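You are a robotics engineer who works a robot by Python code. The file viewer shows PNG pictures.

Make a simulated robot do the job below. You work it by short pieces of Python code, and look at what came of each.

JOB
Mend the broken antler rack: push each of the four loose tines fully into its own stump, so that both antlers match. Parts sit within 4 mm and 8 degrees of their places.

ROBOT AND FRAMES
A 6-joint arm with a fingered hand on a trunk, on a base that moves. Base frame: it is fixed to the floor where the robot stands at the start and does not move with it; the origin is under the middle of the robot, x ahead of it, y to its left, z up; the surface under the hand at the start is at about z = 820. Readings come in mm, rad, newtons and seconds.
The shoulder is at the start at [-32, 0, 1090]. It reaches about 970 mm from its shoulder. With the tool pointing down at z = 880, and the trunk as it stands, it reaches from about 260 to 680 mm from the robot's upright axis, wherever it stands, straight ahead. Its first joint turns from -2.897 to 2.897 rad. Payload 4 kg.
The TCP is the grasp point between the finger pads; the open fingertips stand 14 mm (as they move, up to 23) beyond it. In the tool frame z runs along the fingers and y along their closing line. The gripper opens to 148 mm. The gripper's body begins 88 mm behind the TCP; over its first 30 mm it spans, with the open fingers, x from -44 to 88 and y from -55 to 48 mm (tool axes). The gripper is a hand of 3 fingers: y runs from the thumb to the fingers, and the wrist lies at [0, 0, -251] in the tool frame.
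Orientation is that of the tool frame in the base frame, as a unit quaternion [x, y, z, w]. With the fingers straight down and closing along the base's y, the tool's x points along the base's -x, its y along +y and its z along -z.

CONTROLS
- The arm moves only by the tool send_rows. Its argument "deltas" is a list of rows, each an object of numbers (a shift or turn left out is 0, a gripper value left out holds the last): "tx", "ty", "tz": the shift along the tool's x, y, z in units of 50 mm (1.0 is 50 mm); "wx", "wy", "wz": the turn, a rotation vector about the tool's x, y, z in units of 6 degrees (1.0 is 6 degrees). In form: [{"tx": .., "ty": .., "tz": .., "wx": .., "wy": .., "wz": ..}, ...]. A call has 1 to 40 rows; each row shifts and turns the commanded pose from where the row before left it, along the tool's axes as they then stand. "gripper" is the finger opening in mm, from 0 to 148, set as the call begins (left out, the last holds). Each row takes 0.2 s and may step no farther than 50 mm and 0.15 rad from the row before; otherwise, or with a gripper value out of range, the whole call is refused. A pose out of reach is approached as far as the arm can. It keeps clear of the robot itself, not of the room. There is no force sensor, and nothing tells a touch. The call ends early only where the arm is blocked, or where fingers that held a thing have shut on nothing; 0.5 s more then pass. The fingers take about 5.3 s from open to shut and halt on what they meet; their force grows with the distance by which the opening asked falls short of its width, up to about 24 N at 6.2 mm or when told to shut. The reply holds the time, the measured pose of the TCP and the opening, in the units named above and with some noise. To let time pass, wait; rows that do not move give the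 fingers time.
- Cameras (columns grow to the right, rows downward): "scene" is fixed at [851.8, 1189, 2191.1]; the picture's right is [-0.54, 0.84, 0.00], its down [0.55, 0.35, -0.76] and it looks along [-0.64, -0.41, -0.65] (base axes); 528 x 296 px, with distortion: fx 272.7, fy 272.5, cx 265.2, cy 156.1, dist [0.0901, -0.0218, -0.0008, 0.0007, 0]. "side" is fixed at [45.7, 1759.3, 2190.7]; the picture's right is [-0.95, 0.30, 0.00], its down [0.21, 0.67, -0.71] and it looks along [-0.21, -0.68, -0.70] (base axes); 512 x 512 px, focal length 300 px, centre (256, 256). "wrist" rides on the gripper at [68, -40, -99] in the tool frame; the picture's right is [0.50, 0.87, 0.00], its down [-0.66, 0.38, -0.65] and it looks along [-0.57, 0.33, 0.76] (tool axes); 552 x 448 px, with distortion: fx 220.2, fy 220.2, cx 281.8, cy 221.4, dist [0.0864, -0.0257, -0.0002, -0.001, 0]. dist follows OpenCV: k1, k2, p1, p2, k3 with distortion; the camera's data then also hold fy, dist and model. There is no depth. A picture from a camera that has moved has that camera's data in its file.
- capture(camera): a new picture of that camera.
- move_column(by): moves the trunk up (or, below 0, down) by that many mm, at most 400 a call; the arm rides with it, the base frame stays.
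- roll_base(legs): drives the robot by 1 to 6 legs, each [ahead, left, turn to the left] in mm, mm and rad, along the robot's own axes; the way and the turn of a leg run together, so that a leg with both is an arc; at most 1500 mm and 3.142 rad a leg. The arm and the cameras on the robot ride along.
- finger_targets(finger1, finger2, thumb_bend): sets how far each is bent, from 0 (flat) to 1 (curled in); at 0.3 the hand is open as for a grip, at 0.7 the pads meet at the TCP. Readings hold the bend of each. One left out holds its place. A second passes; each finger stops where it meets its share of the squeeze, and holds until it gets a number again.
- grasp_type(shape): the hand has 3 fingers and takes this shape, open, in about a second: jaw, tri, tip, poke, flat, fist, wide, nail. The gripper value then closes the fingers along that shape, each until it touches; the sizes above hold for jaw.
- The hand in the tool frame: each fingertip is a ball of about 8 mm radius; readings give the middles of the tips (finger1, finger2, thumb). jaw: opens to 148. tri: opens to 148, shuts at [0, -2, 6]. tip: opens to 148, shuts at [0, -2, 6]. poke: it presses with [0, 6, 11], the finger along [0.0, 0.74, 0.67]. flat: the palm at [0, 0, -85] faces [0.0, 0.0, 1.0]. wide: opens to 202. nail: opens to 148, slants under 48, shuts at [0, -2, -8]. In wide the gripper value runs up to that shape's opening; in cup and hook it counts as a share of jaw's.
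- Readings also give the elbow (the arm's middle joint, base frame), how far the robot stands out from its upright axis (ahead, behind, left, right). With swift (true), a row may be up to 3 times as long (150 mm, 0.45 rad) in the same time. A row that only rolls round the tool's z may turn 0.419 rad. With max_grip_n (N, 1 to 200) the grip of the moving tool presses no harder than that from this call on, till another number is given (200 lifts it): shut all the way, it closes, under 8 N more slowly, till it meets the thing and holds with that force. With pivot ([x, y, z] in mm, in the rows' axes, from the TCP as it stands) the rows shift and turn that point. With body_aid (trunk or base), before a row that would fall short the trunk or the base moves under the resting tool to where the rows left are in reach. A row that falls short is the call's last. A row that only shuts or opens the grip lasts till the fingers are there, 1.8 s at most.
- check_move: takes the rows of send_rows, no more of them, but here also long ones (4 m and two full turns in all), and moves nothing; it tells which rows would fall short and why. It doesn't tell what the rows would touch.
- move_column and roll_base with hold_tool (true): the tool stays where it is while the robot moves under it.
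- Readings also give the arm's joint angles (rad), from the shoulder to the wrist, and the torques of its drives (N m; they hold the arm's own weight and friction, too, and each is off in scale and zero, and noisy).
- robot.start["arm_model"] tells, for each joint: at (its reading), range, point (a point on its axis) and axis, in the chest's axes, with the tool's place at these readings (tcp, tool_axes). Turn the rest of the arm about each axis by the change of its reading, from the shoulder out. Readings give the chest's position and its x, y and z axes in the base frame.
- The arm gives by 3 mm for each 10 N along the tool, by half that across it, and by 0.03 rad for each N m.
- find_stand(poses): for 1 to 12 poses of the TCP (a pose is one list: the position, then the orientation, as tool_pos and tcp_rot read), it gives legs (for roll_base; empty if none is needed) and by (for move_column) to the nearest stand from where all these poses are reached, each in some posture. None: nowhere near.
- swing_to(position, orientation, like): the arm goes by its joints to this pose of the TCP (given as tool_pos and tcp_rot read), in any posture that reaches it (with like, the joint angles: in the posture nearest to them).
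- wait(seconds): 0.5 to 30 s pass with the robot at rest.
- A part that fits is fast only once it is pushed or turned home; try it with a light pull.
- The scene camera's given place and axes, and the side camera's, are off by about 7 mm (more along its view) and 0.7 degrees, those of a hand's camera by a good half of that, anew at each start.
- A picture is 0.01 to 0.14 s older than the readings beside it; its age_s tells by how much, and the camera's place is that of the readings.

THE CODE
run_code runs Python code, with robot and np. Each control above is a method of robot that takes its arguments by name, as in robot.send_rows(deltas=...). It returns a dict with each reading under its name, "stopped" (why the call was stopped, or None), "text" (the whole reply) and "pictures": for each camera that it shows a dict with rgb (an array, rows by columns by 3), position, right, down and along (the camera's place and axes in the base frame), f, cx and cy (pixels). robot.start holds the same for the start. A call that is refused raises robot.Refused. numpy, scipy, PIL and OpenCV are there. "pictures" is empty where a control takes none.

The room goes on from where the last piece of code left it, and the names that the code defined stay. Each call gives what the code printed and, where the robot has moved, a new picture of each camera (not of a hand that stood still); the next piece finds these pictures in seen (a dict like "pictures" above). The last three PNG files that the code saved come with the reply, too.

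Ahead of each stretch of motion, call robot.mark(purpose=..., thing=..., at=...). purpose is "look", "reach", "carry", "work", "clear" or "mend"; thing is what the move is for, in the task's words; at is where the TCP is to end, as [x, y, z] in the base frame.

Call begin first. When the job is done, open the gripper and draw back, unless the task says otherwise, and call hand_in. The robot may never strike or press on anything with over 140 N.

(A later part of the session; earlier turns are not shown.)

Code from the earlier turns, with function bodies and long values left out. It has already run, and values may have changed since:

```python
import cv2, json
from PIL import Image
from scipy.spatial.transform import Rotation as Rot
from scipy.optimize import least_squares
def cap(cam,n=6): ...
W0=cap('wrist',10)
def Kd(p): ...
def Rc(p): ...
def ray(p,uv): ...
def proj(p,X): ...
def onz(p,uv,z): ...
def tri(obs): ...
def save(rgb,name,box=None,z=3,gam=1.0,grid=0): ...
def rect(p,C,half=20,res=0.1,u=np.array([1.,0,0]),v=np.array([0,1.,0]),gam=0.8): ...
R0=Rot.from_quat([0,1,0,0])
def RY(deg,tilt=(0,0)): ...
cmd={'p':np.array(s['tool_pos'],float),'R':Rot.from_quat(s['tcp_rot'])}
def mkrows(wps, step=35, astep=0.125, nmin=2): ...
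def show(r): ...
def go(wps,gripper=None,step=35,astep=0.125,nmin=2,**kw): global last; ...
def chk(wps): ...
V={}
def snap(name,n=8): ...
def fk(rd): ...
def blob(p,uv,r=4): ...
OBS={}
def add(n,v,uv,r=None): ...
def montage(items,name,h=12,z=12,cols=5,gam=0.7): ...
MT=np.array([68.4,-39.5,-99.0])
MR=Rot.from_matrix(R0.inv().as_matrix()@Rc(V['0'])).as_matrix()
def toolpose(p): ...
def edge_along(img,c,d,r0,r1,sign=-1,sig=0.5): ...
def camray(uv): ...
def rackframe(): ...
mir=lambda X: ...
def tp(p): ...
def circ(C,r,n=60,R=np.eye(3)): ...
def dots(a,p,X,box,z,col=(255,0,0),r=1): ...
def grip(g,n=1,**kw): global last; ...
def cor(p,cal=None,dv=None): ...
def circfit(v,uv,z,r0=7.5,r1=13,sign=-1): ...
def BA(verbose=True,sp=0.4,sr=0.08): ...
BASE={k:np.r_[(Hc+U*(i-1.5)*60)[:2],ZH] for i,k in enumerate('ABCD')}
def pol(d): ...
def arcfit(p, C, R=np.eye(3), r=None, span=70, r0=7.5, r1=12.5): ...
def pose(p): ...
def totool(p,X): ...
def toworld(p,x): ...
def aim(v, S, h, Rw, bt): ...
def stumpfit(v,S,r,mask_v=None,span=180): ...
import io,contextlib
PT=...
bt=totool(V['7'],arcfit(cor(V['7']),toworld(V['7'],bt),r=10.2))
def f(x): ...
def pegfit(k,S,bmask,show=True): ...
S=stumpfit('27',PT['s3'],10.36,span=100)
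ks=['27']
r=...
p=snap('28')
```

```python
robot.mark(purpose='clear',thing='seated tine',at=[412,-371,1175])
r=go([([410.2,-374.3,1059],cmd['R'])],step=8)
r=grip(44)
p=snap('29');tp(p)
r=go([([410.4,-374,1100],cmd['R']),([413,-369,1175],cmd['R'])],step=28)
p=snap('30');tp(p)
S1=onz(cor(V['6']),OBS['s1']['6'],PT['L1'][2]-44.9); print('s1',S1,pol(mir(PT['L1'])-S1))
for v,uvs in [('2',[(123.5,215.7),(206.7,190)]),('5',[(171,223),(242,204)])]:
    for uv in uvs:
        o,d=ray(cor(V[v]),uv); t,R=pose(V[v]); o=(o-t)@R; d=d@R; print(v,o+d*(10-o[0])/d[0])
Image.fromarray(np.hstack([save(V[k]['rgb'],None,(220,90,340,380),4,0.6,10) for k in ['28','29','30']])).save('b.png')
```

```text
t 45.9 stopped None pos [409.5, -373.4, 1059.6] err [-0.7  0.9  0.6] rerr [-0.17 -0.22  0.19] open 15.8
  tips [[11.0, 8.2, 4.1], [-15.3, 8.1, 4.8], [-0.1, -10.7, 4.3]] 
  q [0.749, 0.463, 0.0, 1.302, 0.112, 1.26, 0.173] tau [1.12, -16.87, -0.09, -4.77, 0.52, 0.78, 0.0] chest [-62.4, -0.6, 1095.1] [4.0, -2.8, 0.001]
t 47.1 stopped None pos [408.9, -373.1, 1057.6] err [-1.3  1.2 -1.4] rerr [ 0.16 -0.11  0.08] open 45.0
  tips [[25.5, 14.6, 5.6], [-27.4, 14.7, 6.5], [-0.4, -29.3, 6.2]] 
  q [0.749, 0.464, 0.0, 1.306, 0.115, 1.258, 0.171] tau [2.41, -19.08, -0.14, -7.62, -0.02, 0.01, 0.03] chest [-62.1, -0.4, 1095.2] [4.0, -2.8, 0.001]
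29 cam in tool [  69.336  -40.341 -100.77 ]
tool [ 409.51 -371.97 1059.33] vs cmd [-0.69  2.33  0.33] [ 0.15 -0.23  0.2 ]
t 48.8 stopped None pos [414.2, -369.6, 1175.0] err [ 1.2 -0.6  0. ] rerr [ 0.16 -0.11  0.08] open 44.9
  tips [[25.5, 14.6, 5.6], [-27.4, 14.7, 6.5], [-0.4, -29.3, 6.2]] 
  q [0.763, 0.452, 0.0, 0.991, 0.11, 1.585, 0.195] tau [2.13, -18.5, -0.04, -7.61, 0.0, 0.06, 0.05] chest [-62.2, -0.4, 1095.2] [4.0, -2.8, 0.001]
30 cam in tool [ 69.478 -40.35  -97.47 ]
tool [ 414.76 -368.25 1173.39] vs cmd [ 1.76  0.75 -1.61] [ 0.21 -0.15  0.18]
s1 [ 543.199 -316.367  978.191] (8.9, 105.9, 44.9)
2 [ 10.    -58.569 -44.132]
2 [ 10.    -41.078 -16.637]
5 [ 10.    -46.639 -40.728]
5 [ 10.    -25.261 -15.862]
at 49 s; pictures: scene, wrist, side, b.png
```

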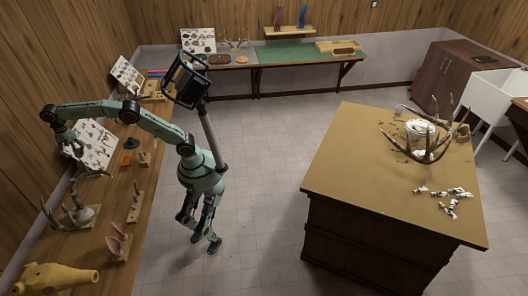

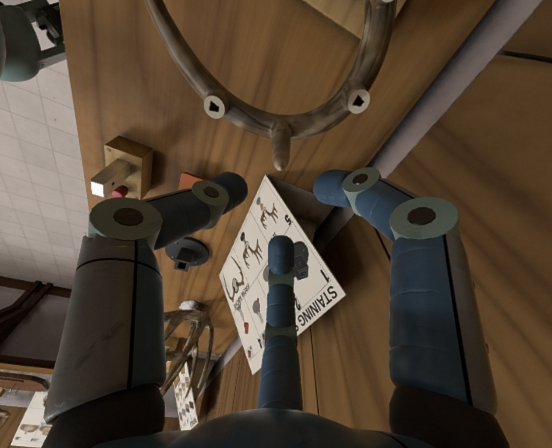

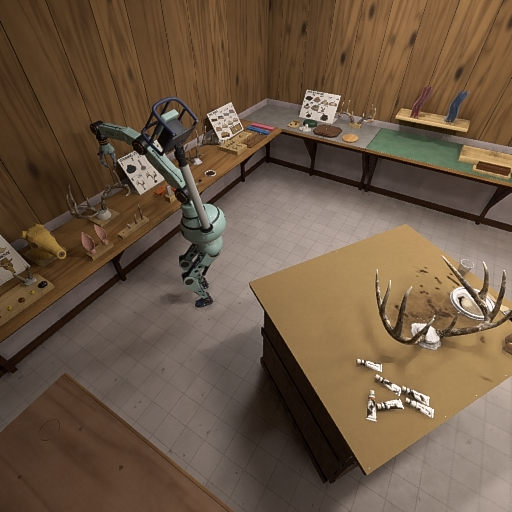

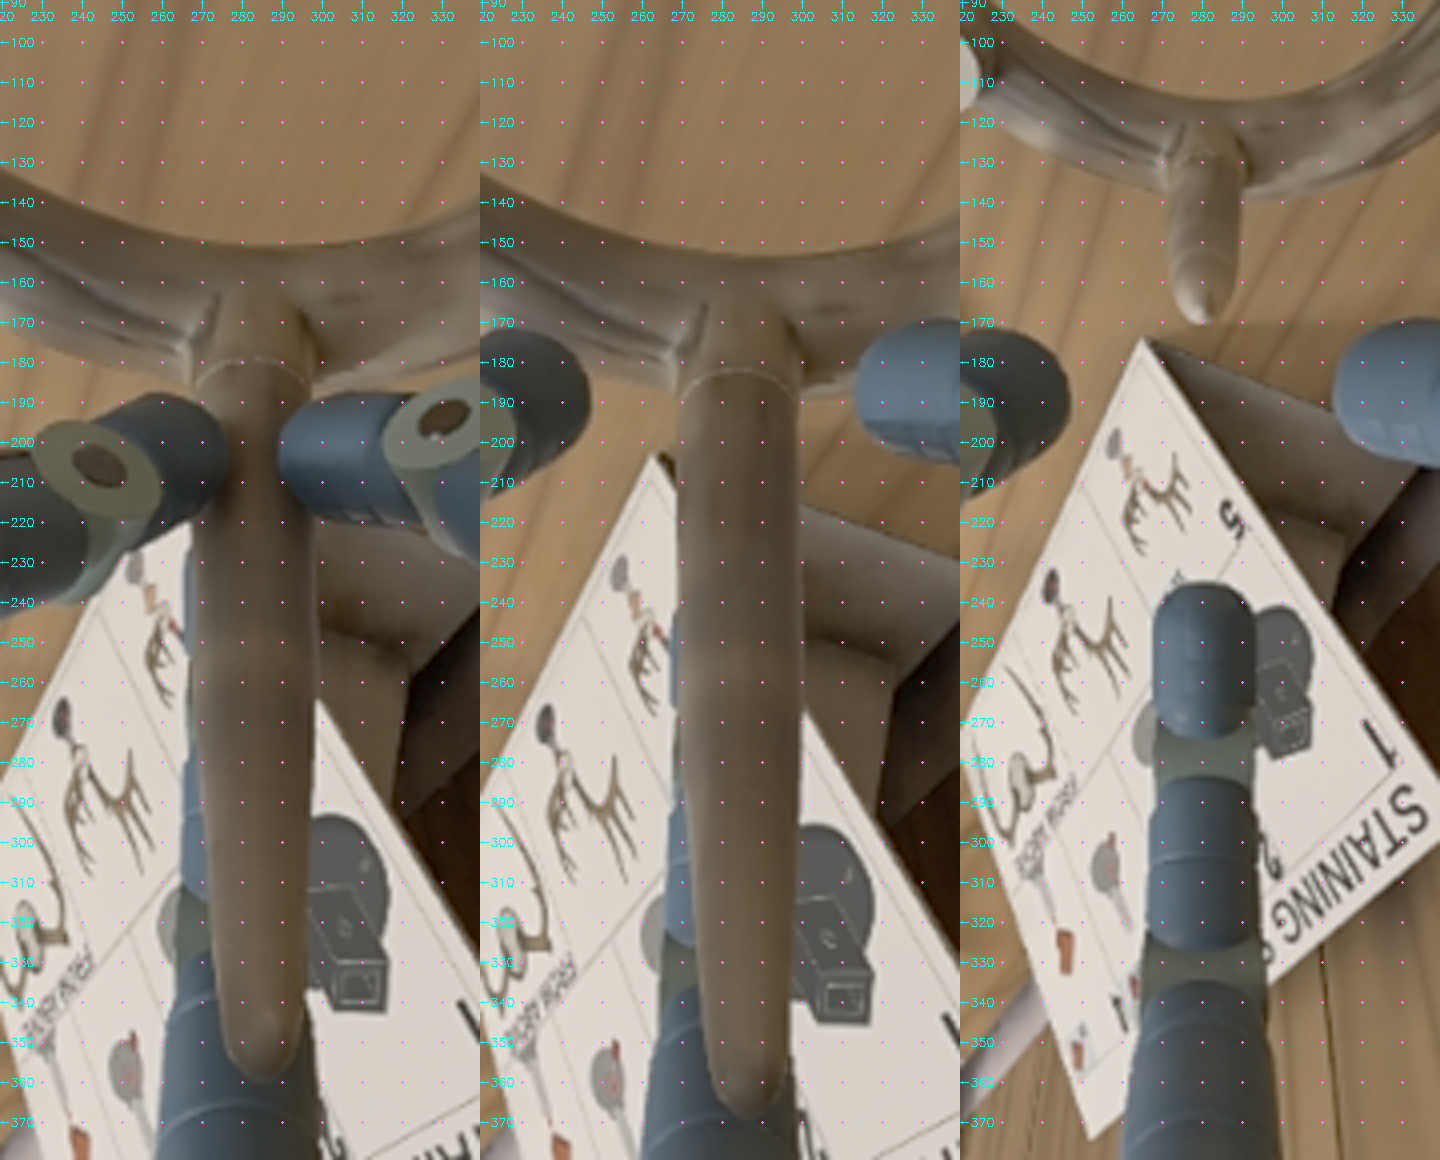

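```python
robot.mark(purpose='reach',thing='loose tine (shortest)',at=[393,-57,868])
r=go([([408,-290,1175],RY(-135)),([395,-100,1090],RY(-113)),([392.5,-57,950],RY(-109))],gripper=38,step=40)
p=snap('31');tp(p); a=save(p['rgb'],None,None,2.5,0.75,20)
for k in 'ABCD': dots(a,cor(p),circ(BASE[k]+[0,0,0.5],10 if k!='D' else 6.2),(0,0),2.5)
Image.fromarray(a).save('w.png')
```

```text
t 51.6 stopped None pos [391.0, -58.5, 947.5] err [-1.5 -1.5 -2.5] rerr [0.  0.  0.2] open 38.6
  tips [[23.0, 12.9, 6.3], [-23.1, 13.6, 6.8], [1.0, -27.2, 6.2]] 
  q [0.147, 0.194, 0.0, 2.046, 0.035, 0.744, 0.159] tau [1.02, -14.26, -0.08, -5.72, 0.07, -0.1, 0.0] chest [-62.3, -0.4, 1095.2] [4.0, -2.8, 0.001]
31 cam in tool [  67.477  -40.408 -100.4  ]
tool [389.81 -58.89 948.75] vs cmd [-2.69 -1.89 -1.25] [0.11 0.02 0.19]
at 52 s; pictures: scene, wrist, side, w.png
```

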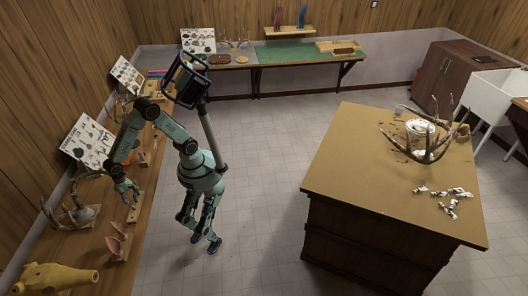

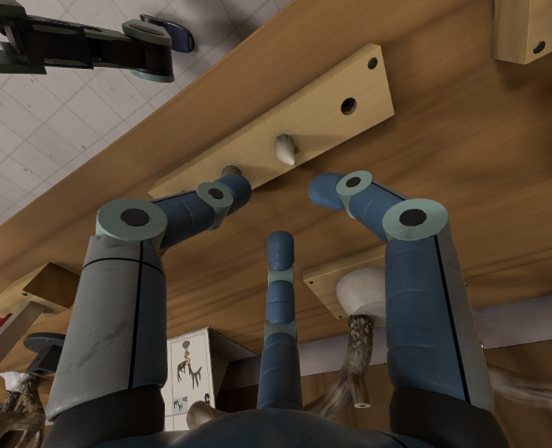

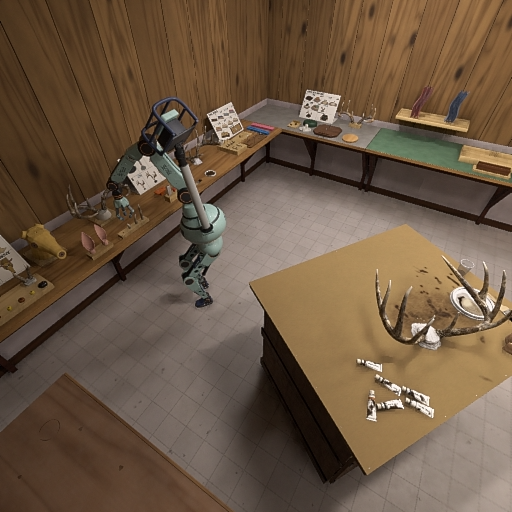

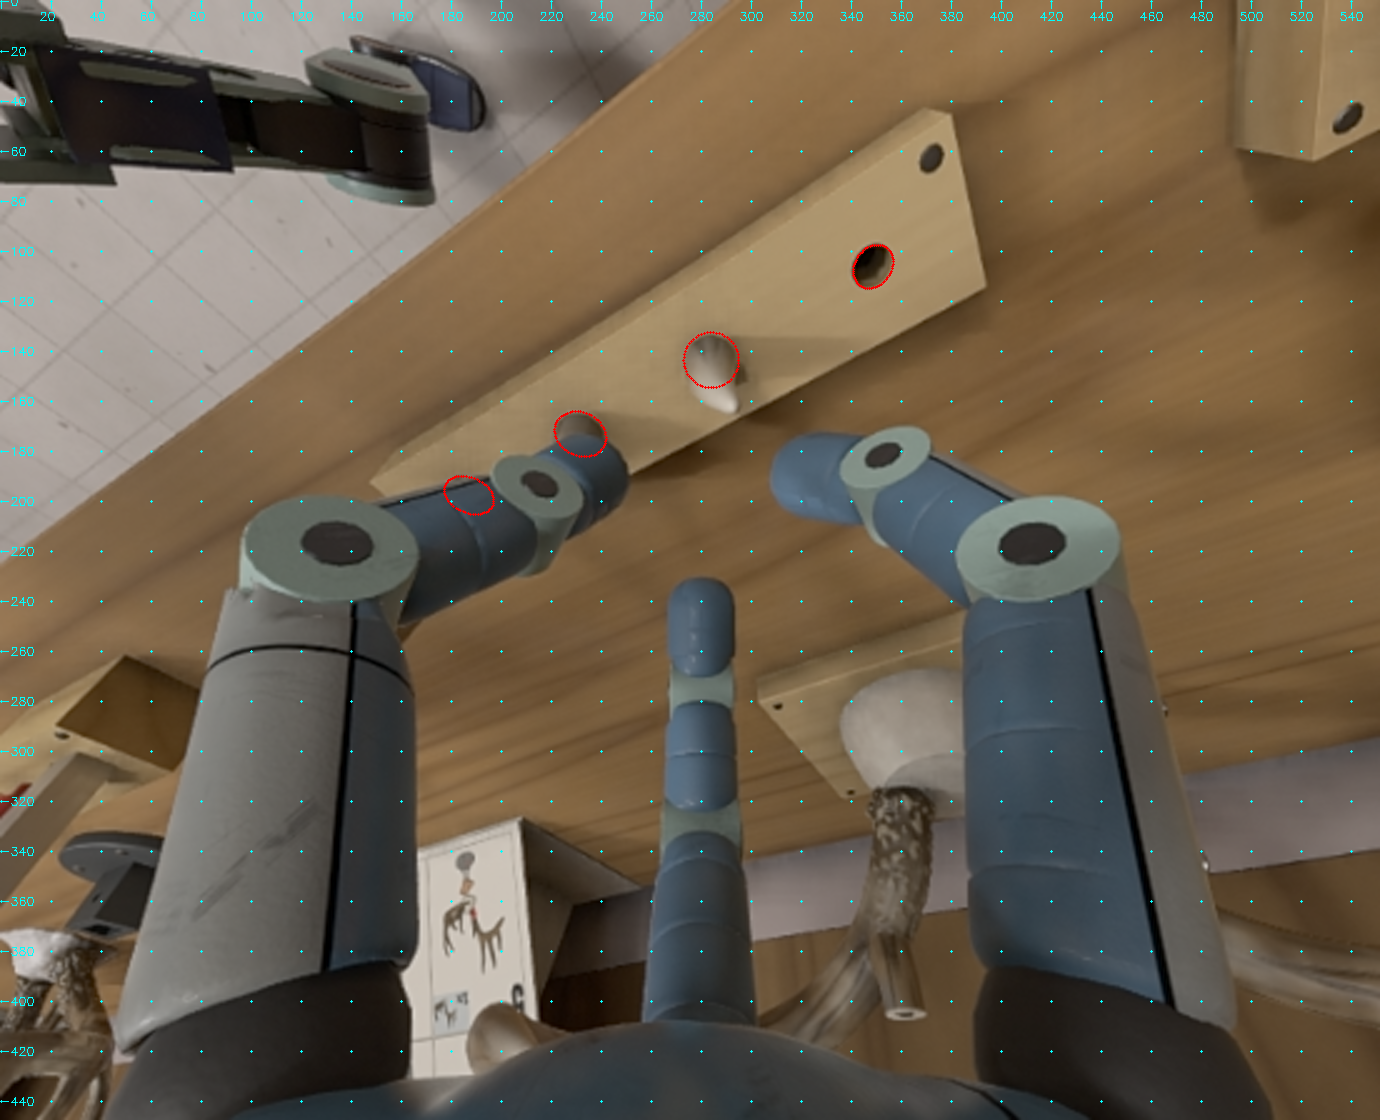

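```python
add('h2','31',(372.2,62.5),8);add('hD','31',circfit('31',(348.7,105.8),846.5,4.5,8.5,1));add('Ct','31',(291.6,161.8));add('e1','31',(538.7,46.3),9);add('p1','31',(310.5,282),3.2);add('p4','31',(339.8,316.3),2.5);add('s1','31',(361.8,405))
for n in ['s2','s4']: add(n,'30',circfit('30',proj(cor(V['30']),PT[n])[0],PT[n][2]))
CAL,PT=BA(False,sp=0.7,sr=0.06)
U,F,U0=rackframe()
ZH=PT['hD'][2]
BASE={k:PT['hD']+U*(i-3)*60 for i,k in enumerate('ABCD')}
print(BASE,(PT['h1']+PT['h2'])/2+U*90)
for k in 'BCD': print(k,pol(PT[k+'t']-BASE[k]))
for n in '134': print(n,pol(mir(PT['L'+n])-PT['s'+n]))
montage([(n+v,v,OBS[n][v]) for v in ['31'] for n in OBS if v in OBS[n]],'m.png',14,10)
tgt=BASE['C']+[0.7,0.8,21.5];print(tgt)
assert np.linalg.norm(tgt-[393,-57,868])<3
r=go([(tgt,RY(-109))],step=22)
p=snap('32');tp(p); a=save(p['rgb'],None,(160,100,400,300),5,0.7,10)
for k in 'BCD': dots(a,cor(p),circ(BASE[k],9.5 if k!='D' else 6.2),(160,100),5)
Image.fromarray(a).save('w.png')
```

```text
31 circle [437.6  -18.03 846.5 ] r 6.24 rms 0.05
30 circle [ 494.49 -380.94 1016.76] r 10.76 rms 0.11
30 circle [ 362.42 -322.97 1028.31] r 10.04 rms 0.11
cal [ 2.503  0.207  3.163 -0.344 -0.179  0.137] sd [0.38  0.292 1.058 0.068 0.079 0.064] fing [ 0.961  0.924 -0.501  1.334 -0.19   0.779 -0.031] 0.14665972649751907
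h1 [ 296.82 -164.54  845.96] [0.4 0.4 1.5] {}
h2 [443.93  10.55 845.96] [0.6 0.4 1.5] {}
p1 [ 479.98 -272.44  841.14] [0.5 0.6 1.3] {}
p2 [ 593.1  -174.51  841.11] [0.6 0.6 1.3] {}
p3 [ 678.26 -274.01  841.07] [0.9 0.9 1.3] {}
e1 [545.4   37.42 852.31] [0.9 0.6 1.4] {}
d1 [804.19  33.72 836.36] [1.6 0.9 1.5] {}
eye [807.96  68.74 993.84] [4.  1.5 2.5] {}
Dt [417.91 -12.28 951.38] [0.5 0.4 1.2] {}
Ct [397.64 -52.11 890.33] [0.4 0.5 1.4] {}
Bt [ 336.44 -105.91  917.97] [0.4 0.4 1.4] {'6': [-0.7, 0.0]}
btR [ 367.54 -209.21 1013.48] [0.4 0.5 1.3] {}
btL [ 547.1   -54.62 1013.43] [0.9 0.5 1.4] {}
L1 [ 619.2  -240.64 1022.9 ] [1.7 1.  1.7] {}
L3 [ 686.2  -125.88 1135.13] [2.2 0.7 1.4] {}
L4 [ 647.23  -71.28 1100.92] [2.5 0.7 1.7] {}
s2 [ 493.68 -381.4  1016.72] [0.5 0.6 1.2] {}
p4 [ 564.89 -370.66  841.09] [0.8 1.1 1.3] {}
s4 [ 361.54 -323.35 1028.23] [0.4 0.4 1.2] {}
s3 [ 409.23 -376.87 1029.48] [0.4 0.5 1.2] {}
s1 [ 543.16 -316.32  978.35] [0.6 0.9 1.3] {}
hD [438.1  -18.19 846.03] [1.2 0.7 3.1] {}
rack ang 40.786201531150795 [np.float64(260.0871359927627), np.float64(260.2607990981867)]
{'A': array([ 301.808, -135.77 ,  846.033]), 'B': array([347.237, -96.576, 846.033]), 'C': array([392.666, -57.381, 846.033]), 'D': array([438.095, -18.187, 846.033])} [438.519 -18.204 845.959]
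B (14.3, -139.2, 71.9)
C (7.3, 46.7, 44.3)
D (21.0, 163.7, 105.3)
1 (8.7, 102.6, 44.6)
3 (21.4, 66.0, 105.6)
4 (15.0, 57.2, 72.7)
[393.366 -56.581 867.533]
t 52.9 stopped None pos [391.6, -57.0, 866.5] err [-1.77 -0.42 -1.03] rerr [0.  0.  0.2] open 38.6
  tips [[23.0, 12.9, 6.3], [-23.1, 13.6, 6.8], [1.0, -27.2, 6.2]] 
  q [0.133, 0.365, 0.0, 2.086, 0.044, 0.532, 0.162] tau [0.3, -16.33, -0.15, -4.63, 0.0, -0.09, 0.04] chest [-62.1, -0.4, 1095.2] [4.0, -2.8, 0.001]
32 cam in tool [ 70.58  -39.669 -98.4  ]
tool [392.14 -54.6  865.68] vs cmd [-1.23  1.98 -1.85] [ 0.17 -0.04  0.14]
at 53 s; pictures: scene, wrist, side, m.png, w.png
```

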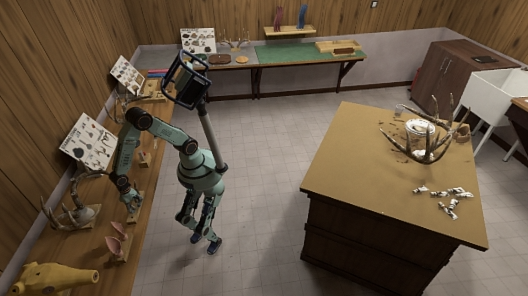

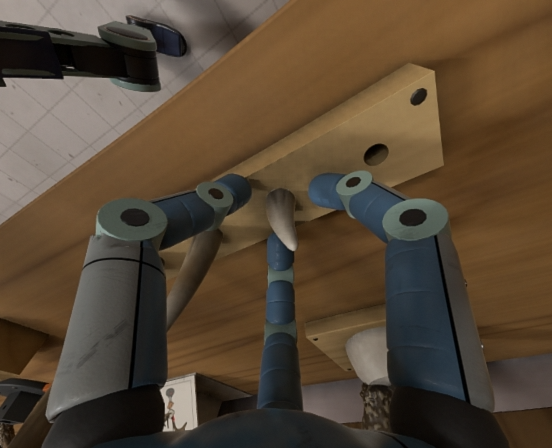

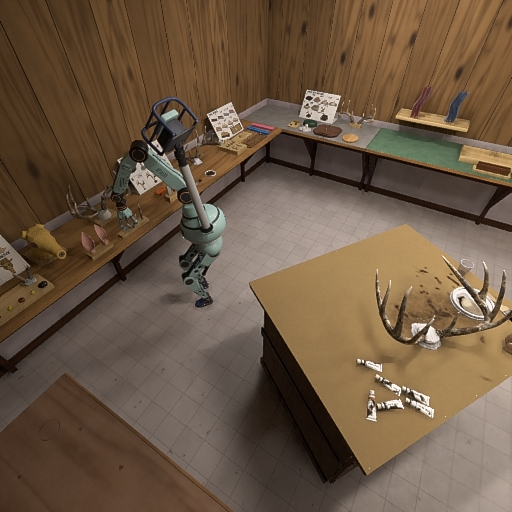

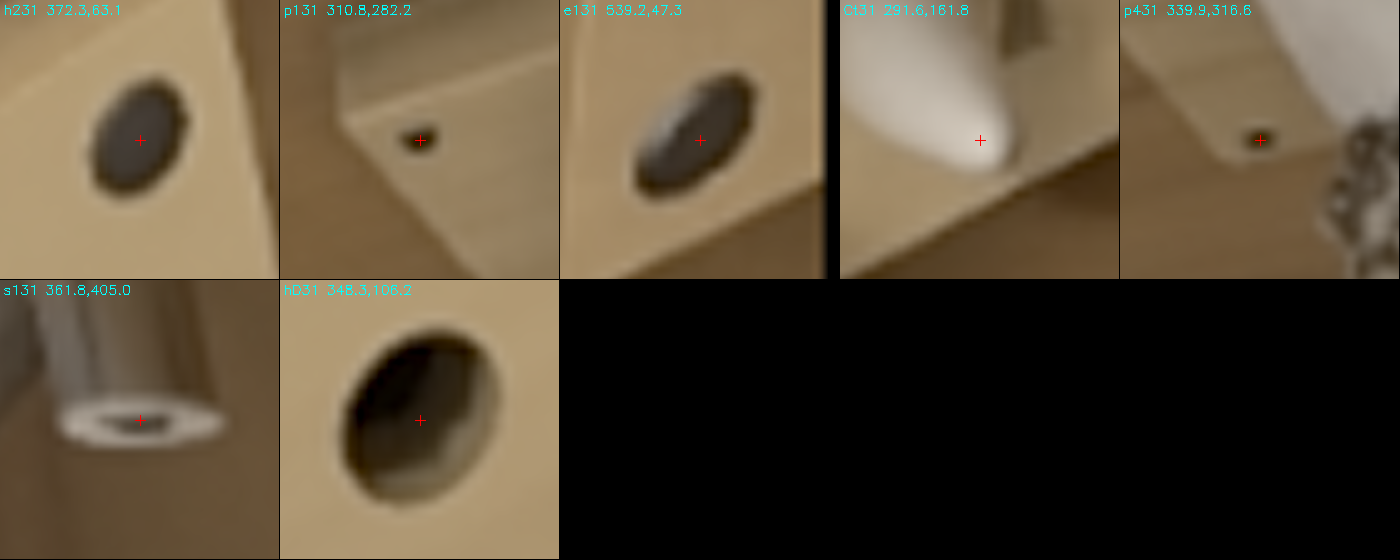

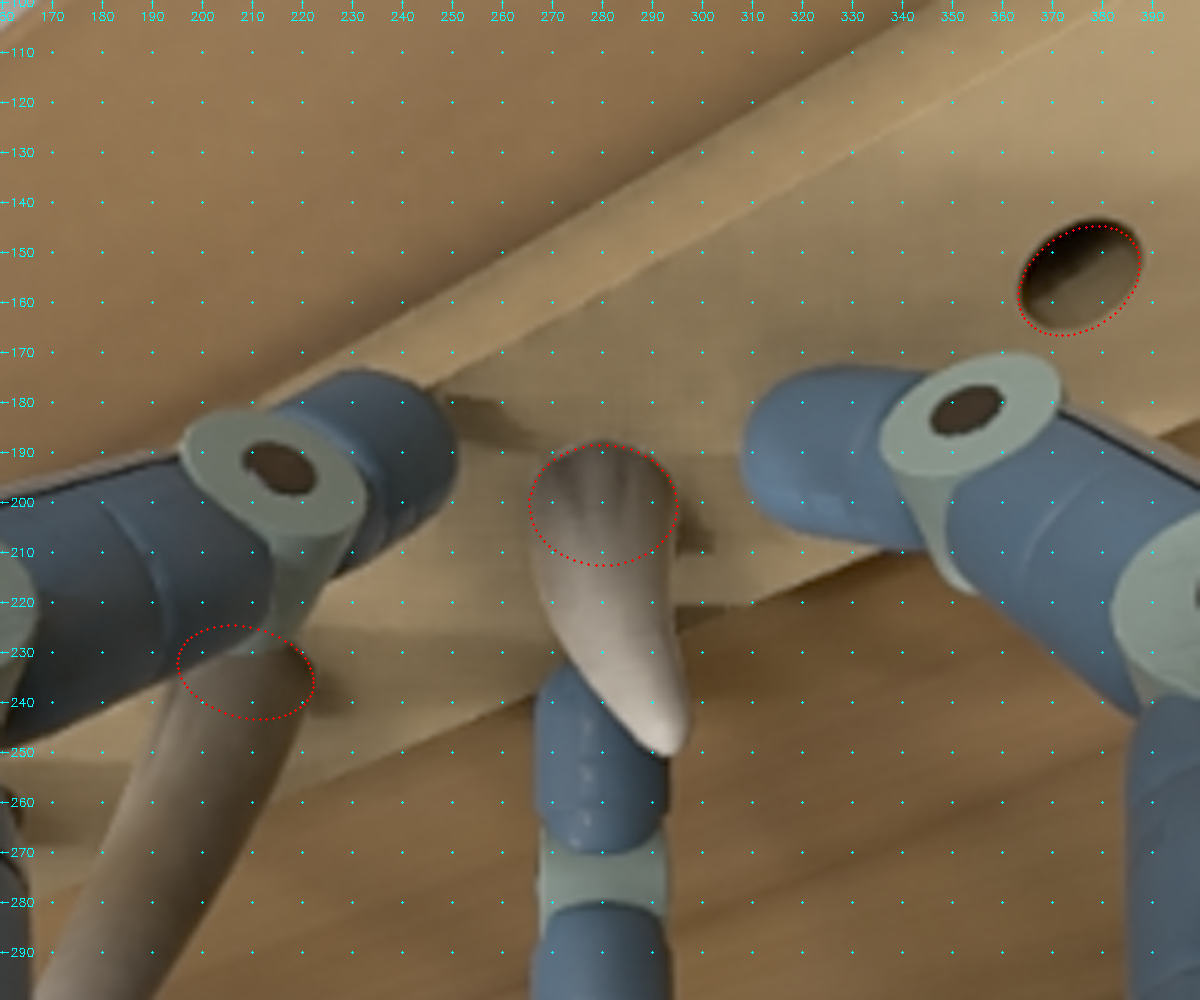

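```python
r=grip(0)
p=snap('33');tp(p)
robot.mark(purpose='carry',thing='loose tine (shortest)',at=[543,-316,1020])
r=go([(cmd['p']+[0,0,40],cmd['R'])],step=9)
p=snap('34');tp(p)
Image.fromarray(np.hstack([save(V[k]['rgb'],None,(250,160,310,260),8,0.7,10) for k in ['32','33','34']])).save('a.png')
```

```text
t 54.8 stopped None pos [391.6, -57.1, 866.7] err [-1.77 -0.52 -0.83] rerr [0.  0.  0.2] open 14.3
  tips [[10.1, 5.3, 5.0], [-14.3, 7.4, 4.9], [-0.2, -11.3, 4.7]] 
  q [0.133, 0.363, 0.0, 2.087, 0.042, 0.532, 0.162] tau [0.27, -15.76, -0.13, -4.68, 0.0, 0.05, 0.06] chest [-62.1, -0.4, 1095.2] [4.0, -2.8, 0.001]
33 cam in tool [ 70.643 -39.795 -98.4  ]
tool [392.16 -54.64 865.93] vs cmd [-1.21  1.94 -1.6 ] [ 0.14 -0.1   0.16]
t 56.3 stopped None pos [392.2, -54.9, 906.4] err [-1.17  1.68 -1.13] rerr [0.  0.  0.2] open 14.4
  tips [[10.2, 5.9, 4.8], [-14.3, 7.4, 4.9], [-0.3, -12.4, 4.5]] 
  q [0.134, 0.278, 0.0, 2.07, 0.037, 0.635, 0.168] tau [0.67, -14.42, -0.07, -5.72, -0.03, 0.05, 0.03] chest [-62.2, -0.4, 1095.2] [4.0, -2.8, 0.001]
34 cam in tool [ 69.13  -38.964 -99.9  ]
tool [392.69 -54.26 907.17] vs cmd [-0.68  2.32 -0.36] [0.09 0.06 0.08]
at 56 s; pictures: scene, wrist, side, a.png
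```

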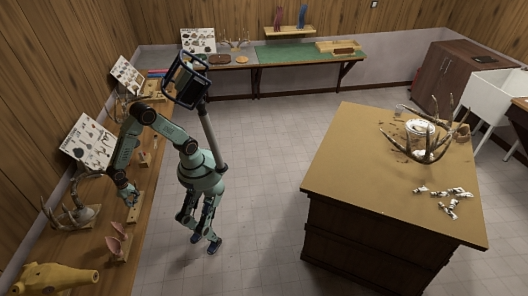

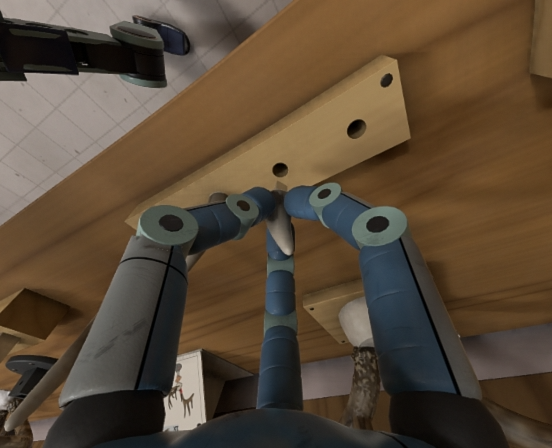

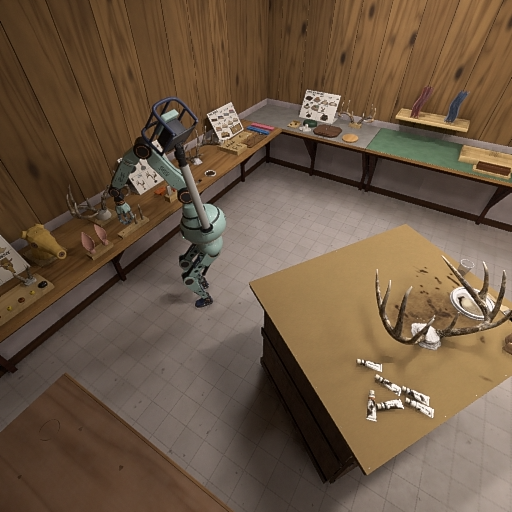

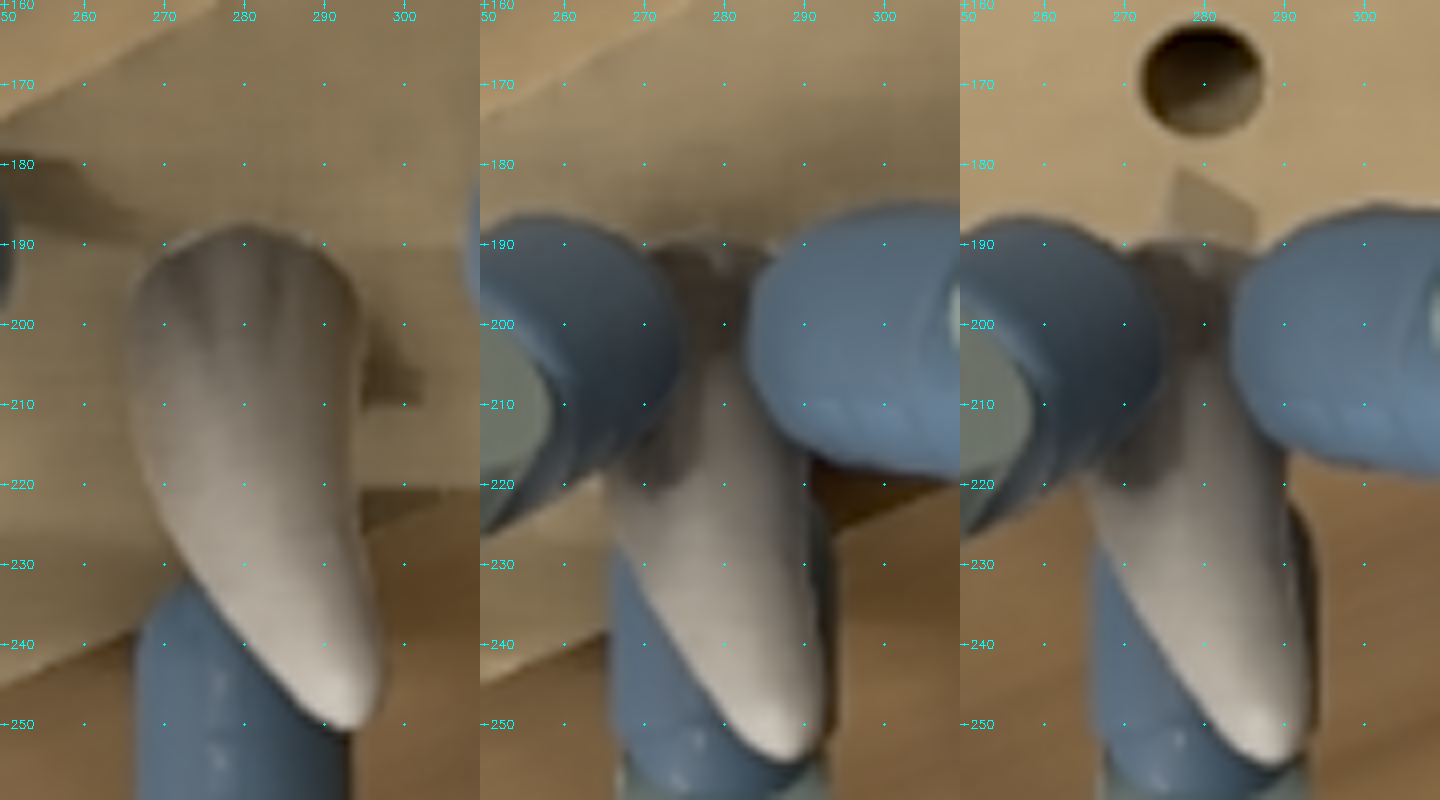

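```python
add('hD','32',circfit('32',(375.5,154.5),ZH,4.5,8.5,1));add('h2','32',(418.5,97),12);add('Ct','32',(292.3,246.8));add('p1','32',(315,338),3)
add('hD','34',circfit('34',(356.5,129),ZH,4.5,8.5,1));add('hC','34',circfit('34',(279.7,169.5),ZH,4.5,8.5,1));add('h2','34',(386.5,80),9.5);add('p1','34',(312,308),3)
with contextlib.redirect_stdout(io.StringIO()): CAL,PT=BA(False,sp=0.7,sr=0.06)
ZH=PT['hD'][2]; BASE={k:PT['hD']+U*(i-3)*60 for i,k in enumerate('ABCD')}
print(CAL,PT['hD'],onz(cor(V['34']),OBS['hC']['34'],ZH),BASE['C'],pol(PT['Ct']-BASE['C']),V['32']['dv'])
print(totool(V['32'],BASE['C']),totool(V['32'],PT['Ct']))
p=V['34'];C=toworld(p,totool(V['32'],BASE['C'])+[0,0,15])
im=rect(cor(p),C,10,0.025,gam=1.0).astype(float); im=np.clip((im-100)*2.5,0,255).astype(np.uint8).copy()
for a in range(-8,9,2):
    for b in range(-8,9,2): cv2.circle(im,(int(400+a*40),int(400+b*40)),1,(0,255,255),-1)
Image.fromarray(im).save('a.png')
save(np.clip((p['rgb']-90)*2.5,0,255),'b.png',(268,174,294,196),36,1,2)
save(p['rgb'],'c.png',(0,300,120,448),7,0.7,10)
```

```text
32 circle [437.89 -17.48 846.03] r 6.29 rms 0.04
34 circle [438.29 -17.71 846.03] r 6.28 rms 0.06
34 circle [392.62 -57.11 846.03] r 6.18 rms 0.07
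[ 2.43   0.226  3.264 -0.347 -0.172  0.151] [438.306 -18.13  845.562] [392.632 -57.574 845.562] [392.876 -57.324 845.562] (7.2, 47.3, 44.5) [ 0.004 -0.295  0.275 -0.017 -0.005  0.003]
[-2.093  1.459 20.414] [  4.598   4.351 -24.081]
at 56 s; pictures: a.png, b.png, c.png
```

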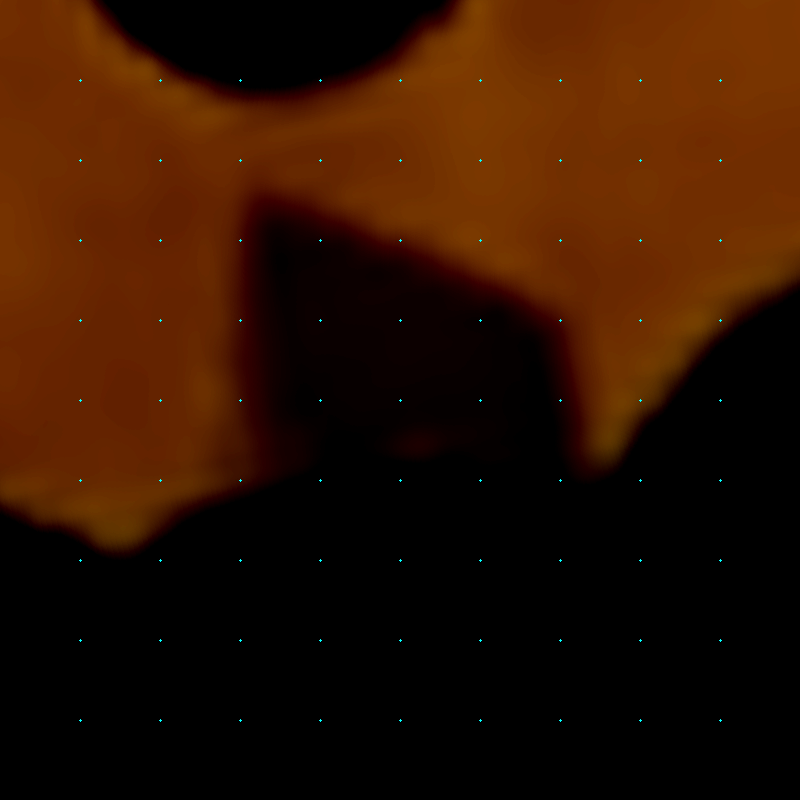

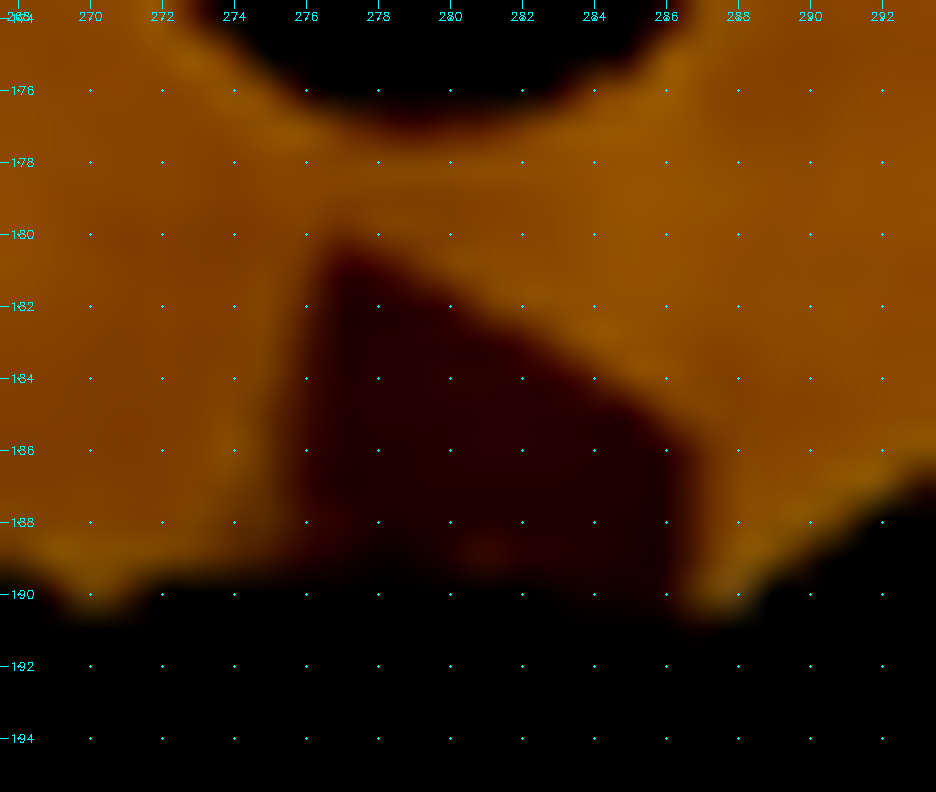

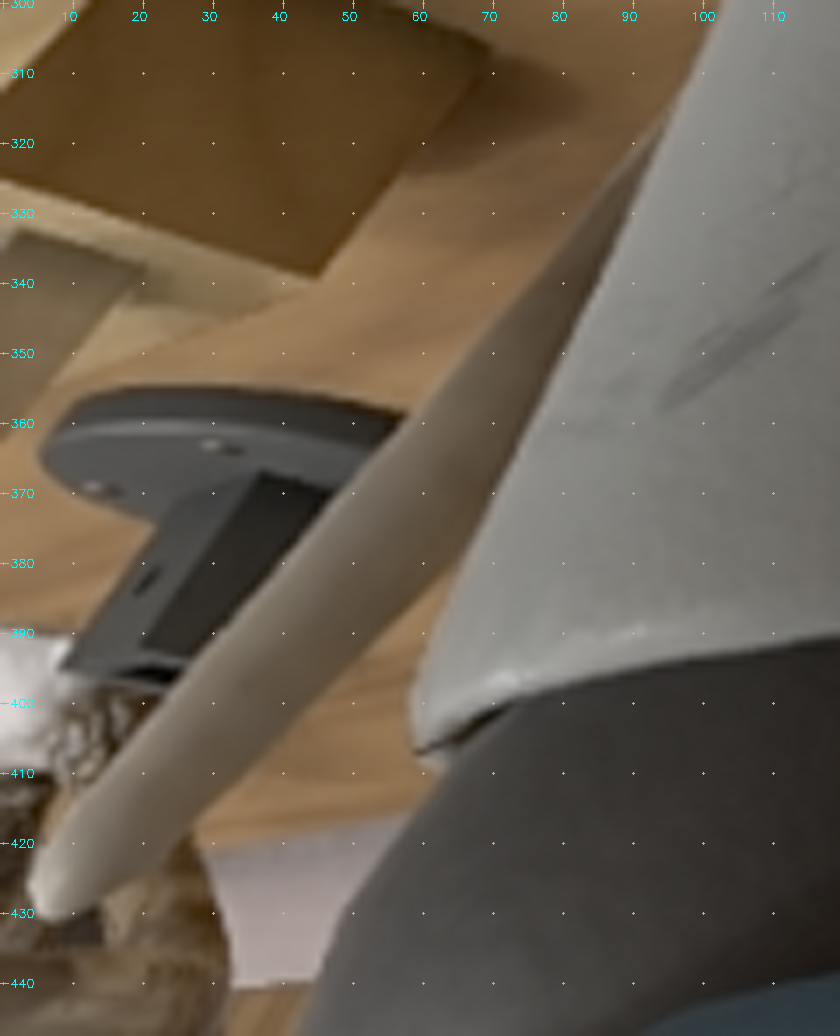

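```python
add('At','34',(10.3,424.7))
X,e=tri([(cor(V[v]),uv) for v,uv in OBS['At'].items()]);PT['At']=X;print('A',X,e,pol(X-BASE['A']))
T=mir(onz(cor(V['1']),OBS['L2']['1'],PT['s2'][2]+X[2]-ZH));print('L2',pol(T-PT['s2']))
def toolcam():
    q=dict(W0); q['position']=MT+CAL[:3]; q['right'],q['down'],q['along']=(MR@Rot.from_rotvec(np.radians(CAL[3:])).as_matrix()).T; return q
RACK=np.array([U,F,[0,0,1]]).T; RA=np.degrees(np.arctan2(U[1],U[0]))
def inhand(v0,k,lean_t,lean_sd,tipuv,corners,rimv,rimr,dz=-1.0,L0=16):
    # tine frame = rack axes when seated; returns pose in the tool frame
    TC=toolcam(); m,a0,h=pol(PT[k+'t']-BASE[k]); Rt=pose(V[v0])[1]; b0=totool(V[v0],BASE[k])
    def get(x):
        Rw=Rot.from_rotvec(np.radians([x[3],x[4],0]))*Rot.from_euler('z',a0-x[6]+x[5],degrees=True)
        return b0+x[:3],Rt.T@Rw.as_matrix()@RACK
    def f(x):
        b,R=get(x); al=np.radians(x[6]-RA)
        res=[(proj(TC,b+R@[m*np.cos(al),m*np.sin(al),h])[0]-tipuv)/0.5]
        for c,uv in corners: res.append((proj(TC,b+R@[c[0],c[1],-x[7]])[0]-uv)/0.3)
        res.append([(proj(TC,circ(b,rimr,200,R))[:,1].min()-rimv)/0.3,(x[2]-dz)/0.8,x[5]/2.5,(x[6]-lean_t)/lean_sd,(x[7]-L0)/1.5,x[0]/1.5,x[1]/1.5])
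        return np.concatenate(res)
    r=least_squares(f,[0,0,0,0,0,0,lean_t,L0]); print('x',r.x.round(2),'sd',np.sqrt(np.diag(np.linalg.inv(r.jac.T@r.jac))).round(1),'res',r.fun.round(1))
    return get(r.x)
print(proj(toolcam(),circ(totool(V['32'],BASE['C']),9.6,200))[:,1].min(),proj(cor(V['32']),PT['Ct']))
btC,RtC=inhand('32','C',103,7,(288.2,251.3),[((-4.1,3.6),(276.6,179.8)),((4.1,3.6),(287,185.6))],189.3,9.6)
RwC=Rot.from_matrix(RACK@RtC.T); print(btC,(RwC*R0.inv()).as_euler('zyx',degrees=True))
chk([(cmd['p']+[0,0,150],cmd['R']),(PT['s1']+[0,0,100]-RwC.apply(btC),RwC),(PT['s1']-RwC.apply(btC)-[0,0,10],RwC)])
```

```text
A [ 298.612 -110.819  986.214] [-0.176  0.076 -0.044 -0.03 ] (25.1, 97.8, 140.7)
L2 (25.0, 77.3, 140.7)
187.23815280639 [[292.264 246.796]]
x [ -1.1   -0.87  -1.1    1.82  -0.55  -0.36 108.32  17.23] sd [0.4 0.3 0.7 0.8 0.4 2.3 3.2 0.7] res [ 0.   0.2  0.5  0.8 -0.4 -0.5 -0.4 -0.1 -0.1  0.8  0.8 -0.7 -0.6]
[-3.193  0.584 19.315] [-47.486  -1.223  -1.242]
every row is in reach
fingertips at the last pose, as now bent (base frame): [[537.0, -302.0, 981.0], [554.0, -318.0, 982.0], [531.0, -322.0, 982.0]]
at 56 s; pictures: scene, wrist, side
```

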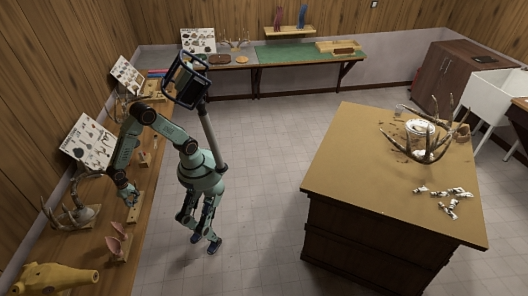

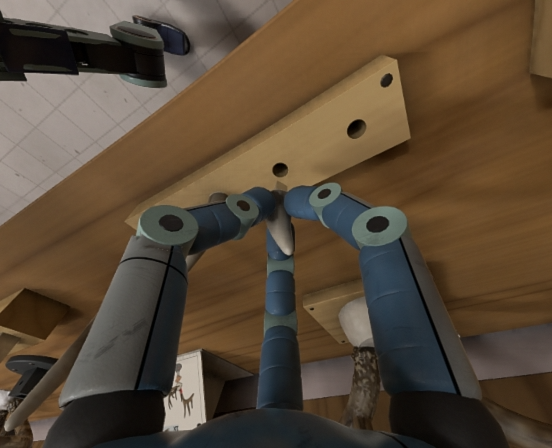

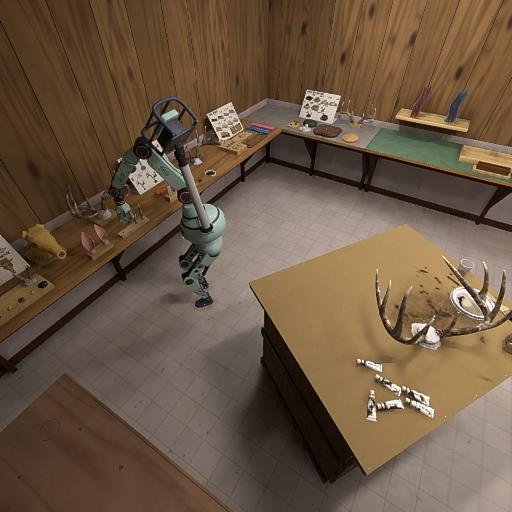

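```python
T1=PT['s1']-RwC.apply(btC)
robot.mark(purpose='carry',thing='loose tine (shortest)',at=[float(x) for x in (T1+[0,0,21]).round()])
r=go([([405,-68,1010],RY(-100)),([470,-190,1080],RY(-75)),(T1+[-6,10,70],RwC),(T1+[0,0,33],RwC)],step=35)
p=snap('35');tp(p)
add('s1','35',circfit('35',proj(cor(p),PT['s1'])[0],PT['s1'][2]))
save(p['rgb'],'w.png',None,2.5,0.75,20)
Image.fromarray(np.hstack([save(V[k]['rgb'],None,(250,150,310,260),9,0.7,10) for k in ['34','35']])).save('a.png')
```

```text
t 59.5 stopped None pos [538.2, -316.0, 1030.8] err [-2.05 -1.95  0.46] rerr [ 0.17  0.19 -0.17] open 14.5
  tips [[10.2, 5.9, 4.8], [-14.3, 7.7, 5.3], [-0.3, -12.4, 4.5]] 
  q [0.532, 0.677, 0.0, 0.969, 0.077, 1.332, -1.283] tau [2.22, -23.48, -0.07, -7.73, -0.08, -0.05, 0.04] chest [-62.0, -0.5, 1095.2] [4.0, -2.8, 0.001]
35 cam in tool [ 69.748 -37.689 -99.066]
tool [ 538.49 -313.63 1030.68] vs cmd [-1.76  0.42  0.34] [ 0.17  0.3  -0.07]
35 circle [ 543.31 -316.06  978.13] r 9.94 rms 0.3
at 59 s; pictures: scene, wrist, side, w.png, a.png
```

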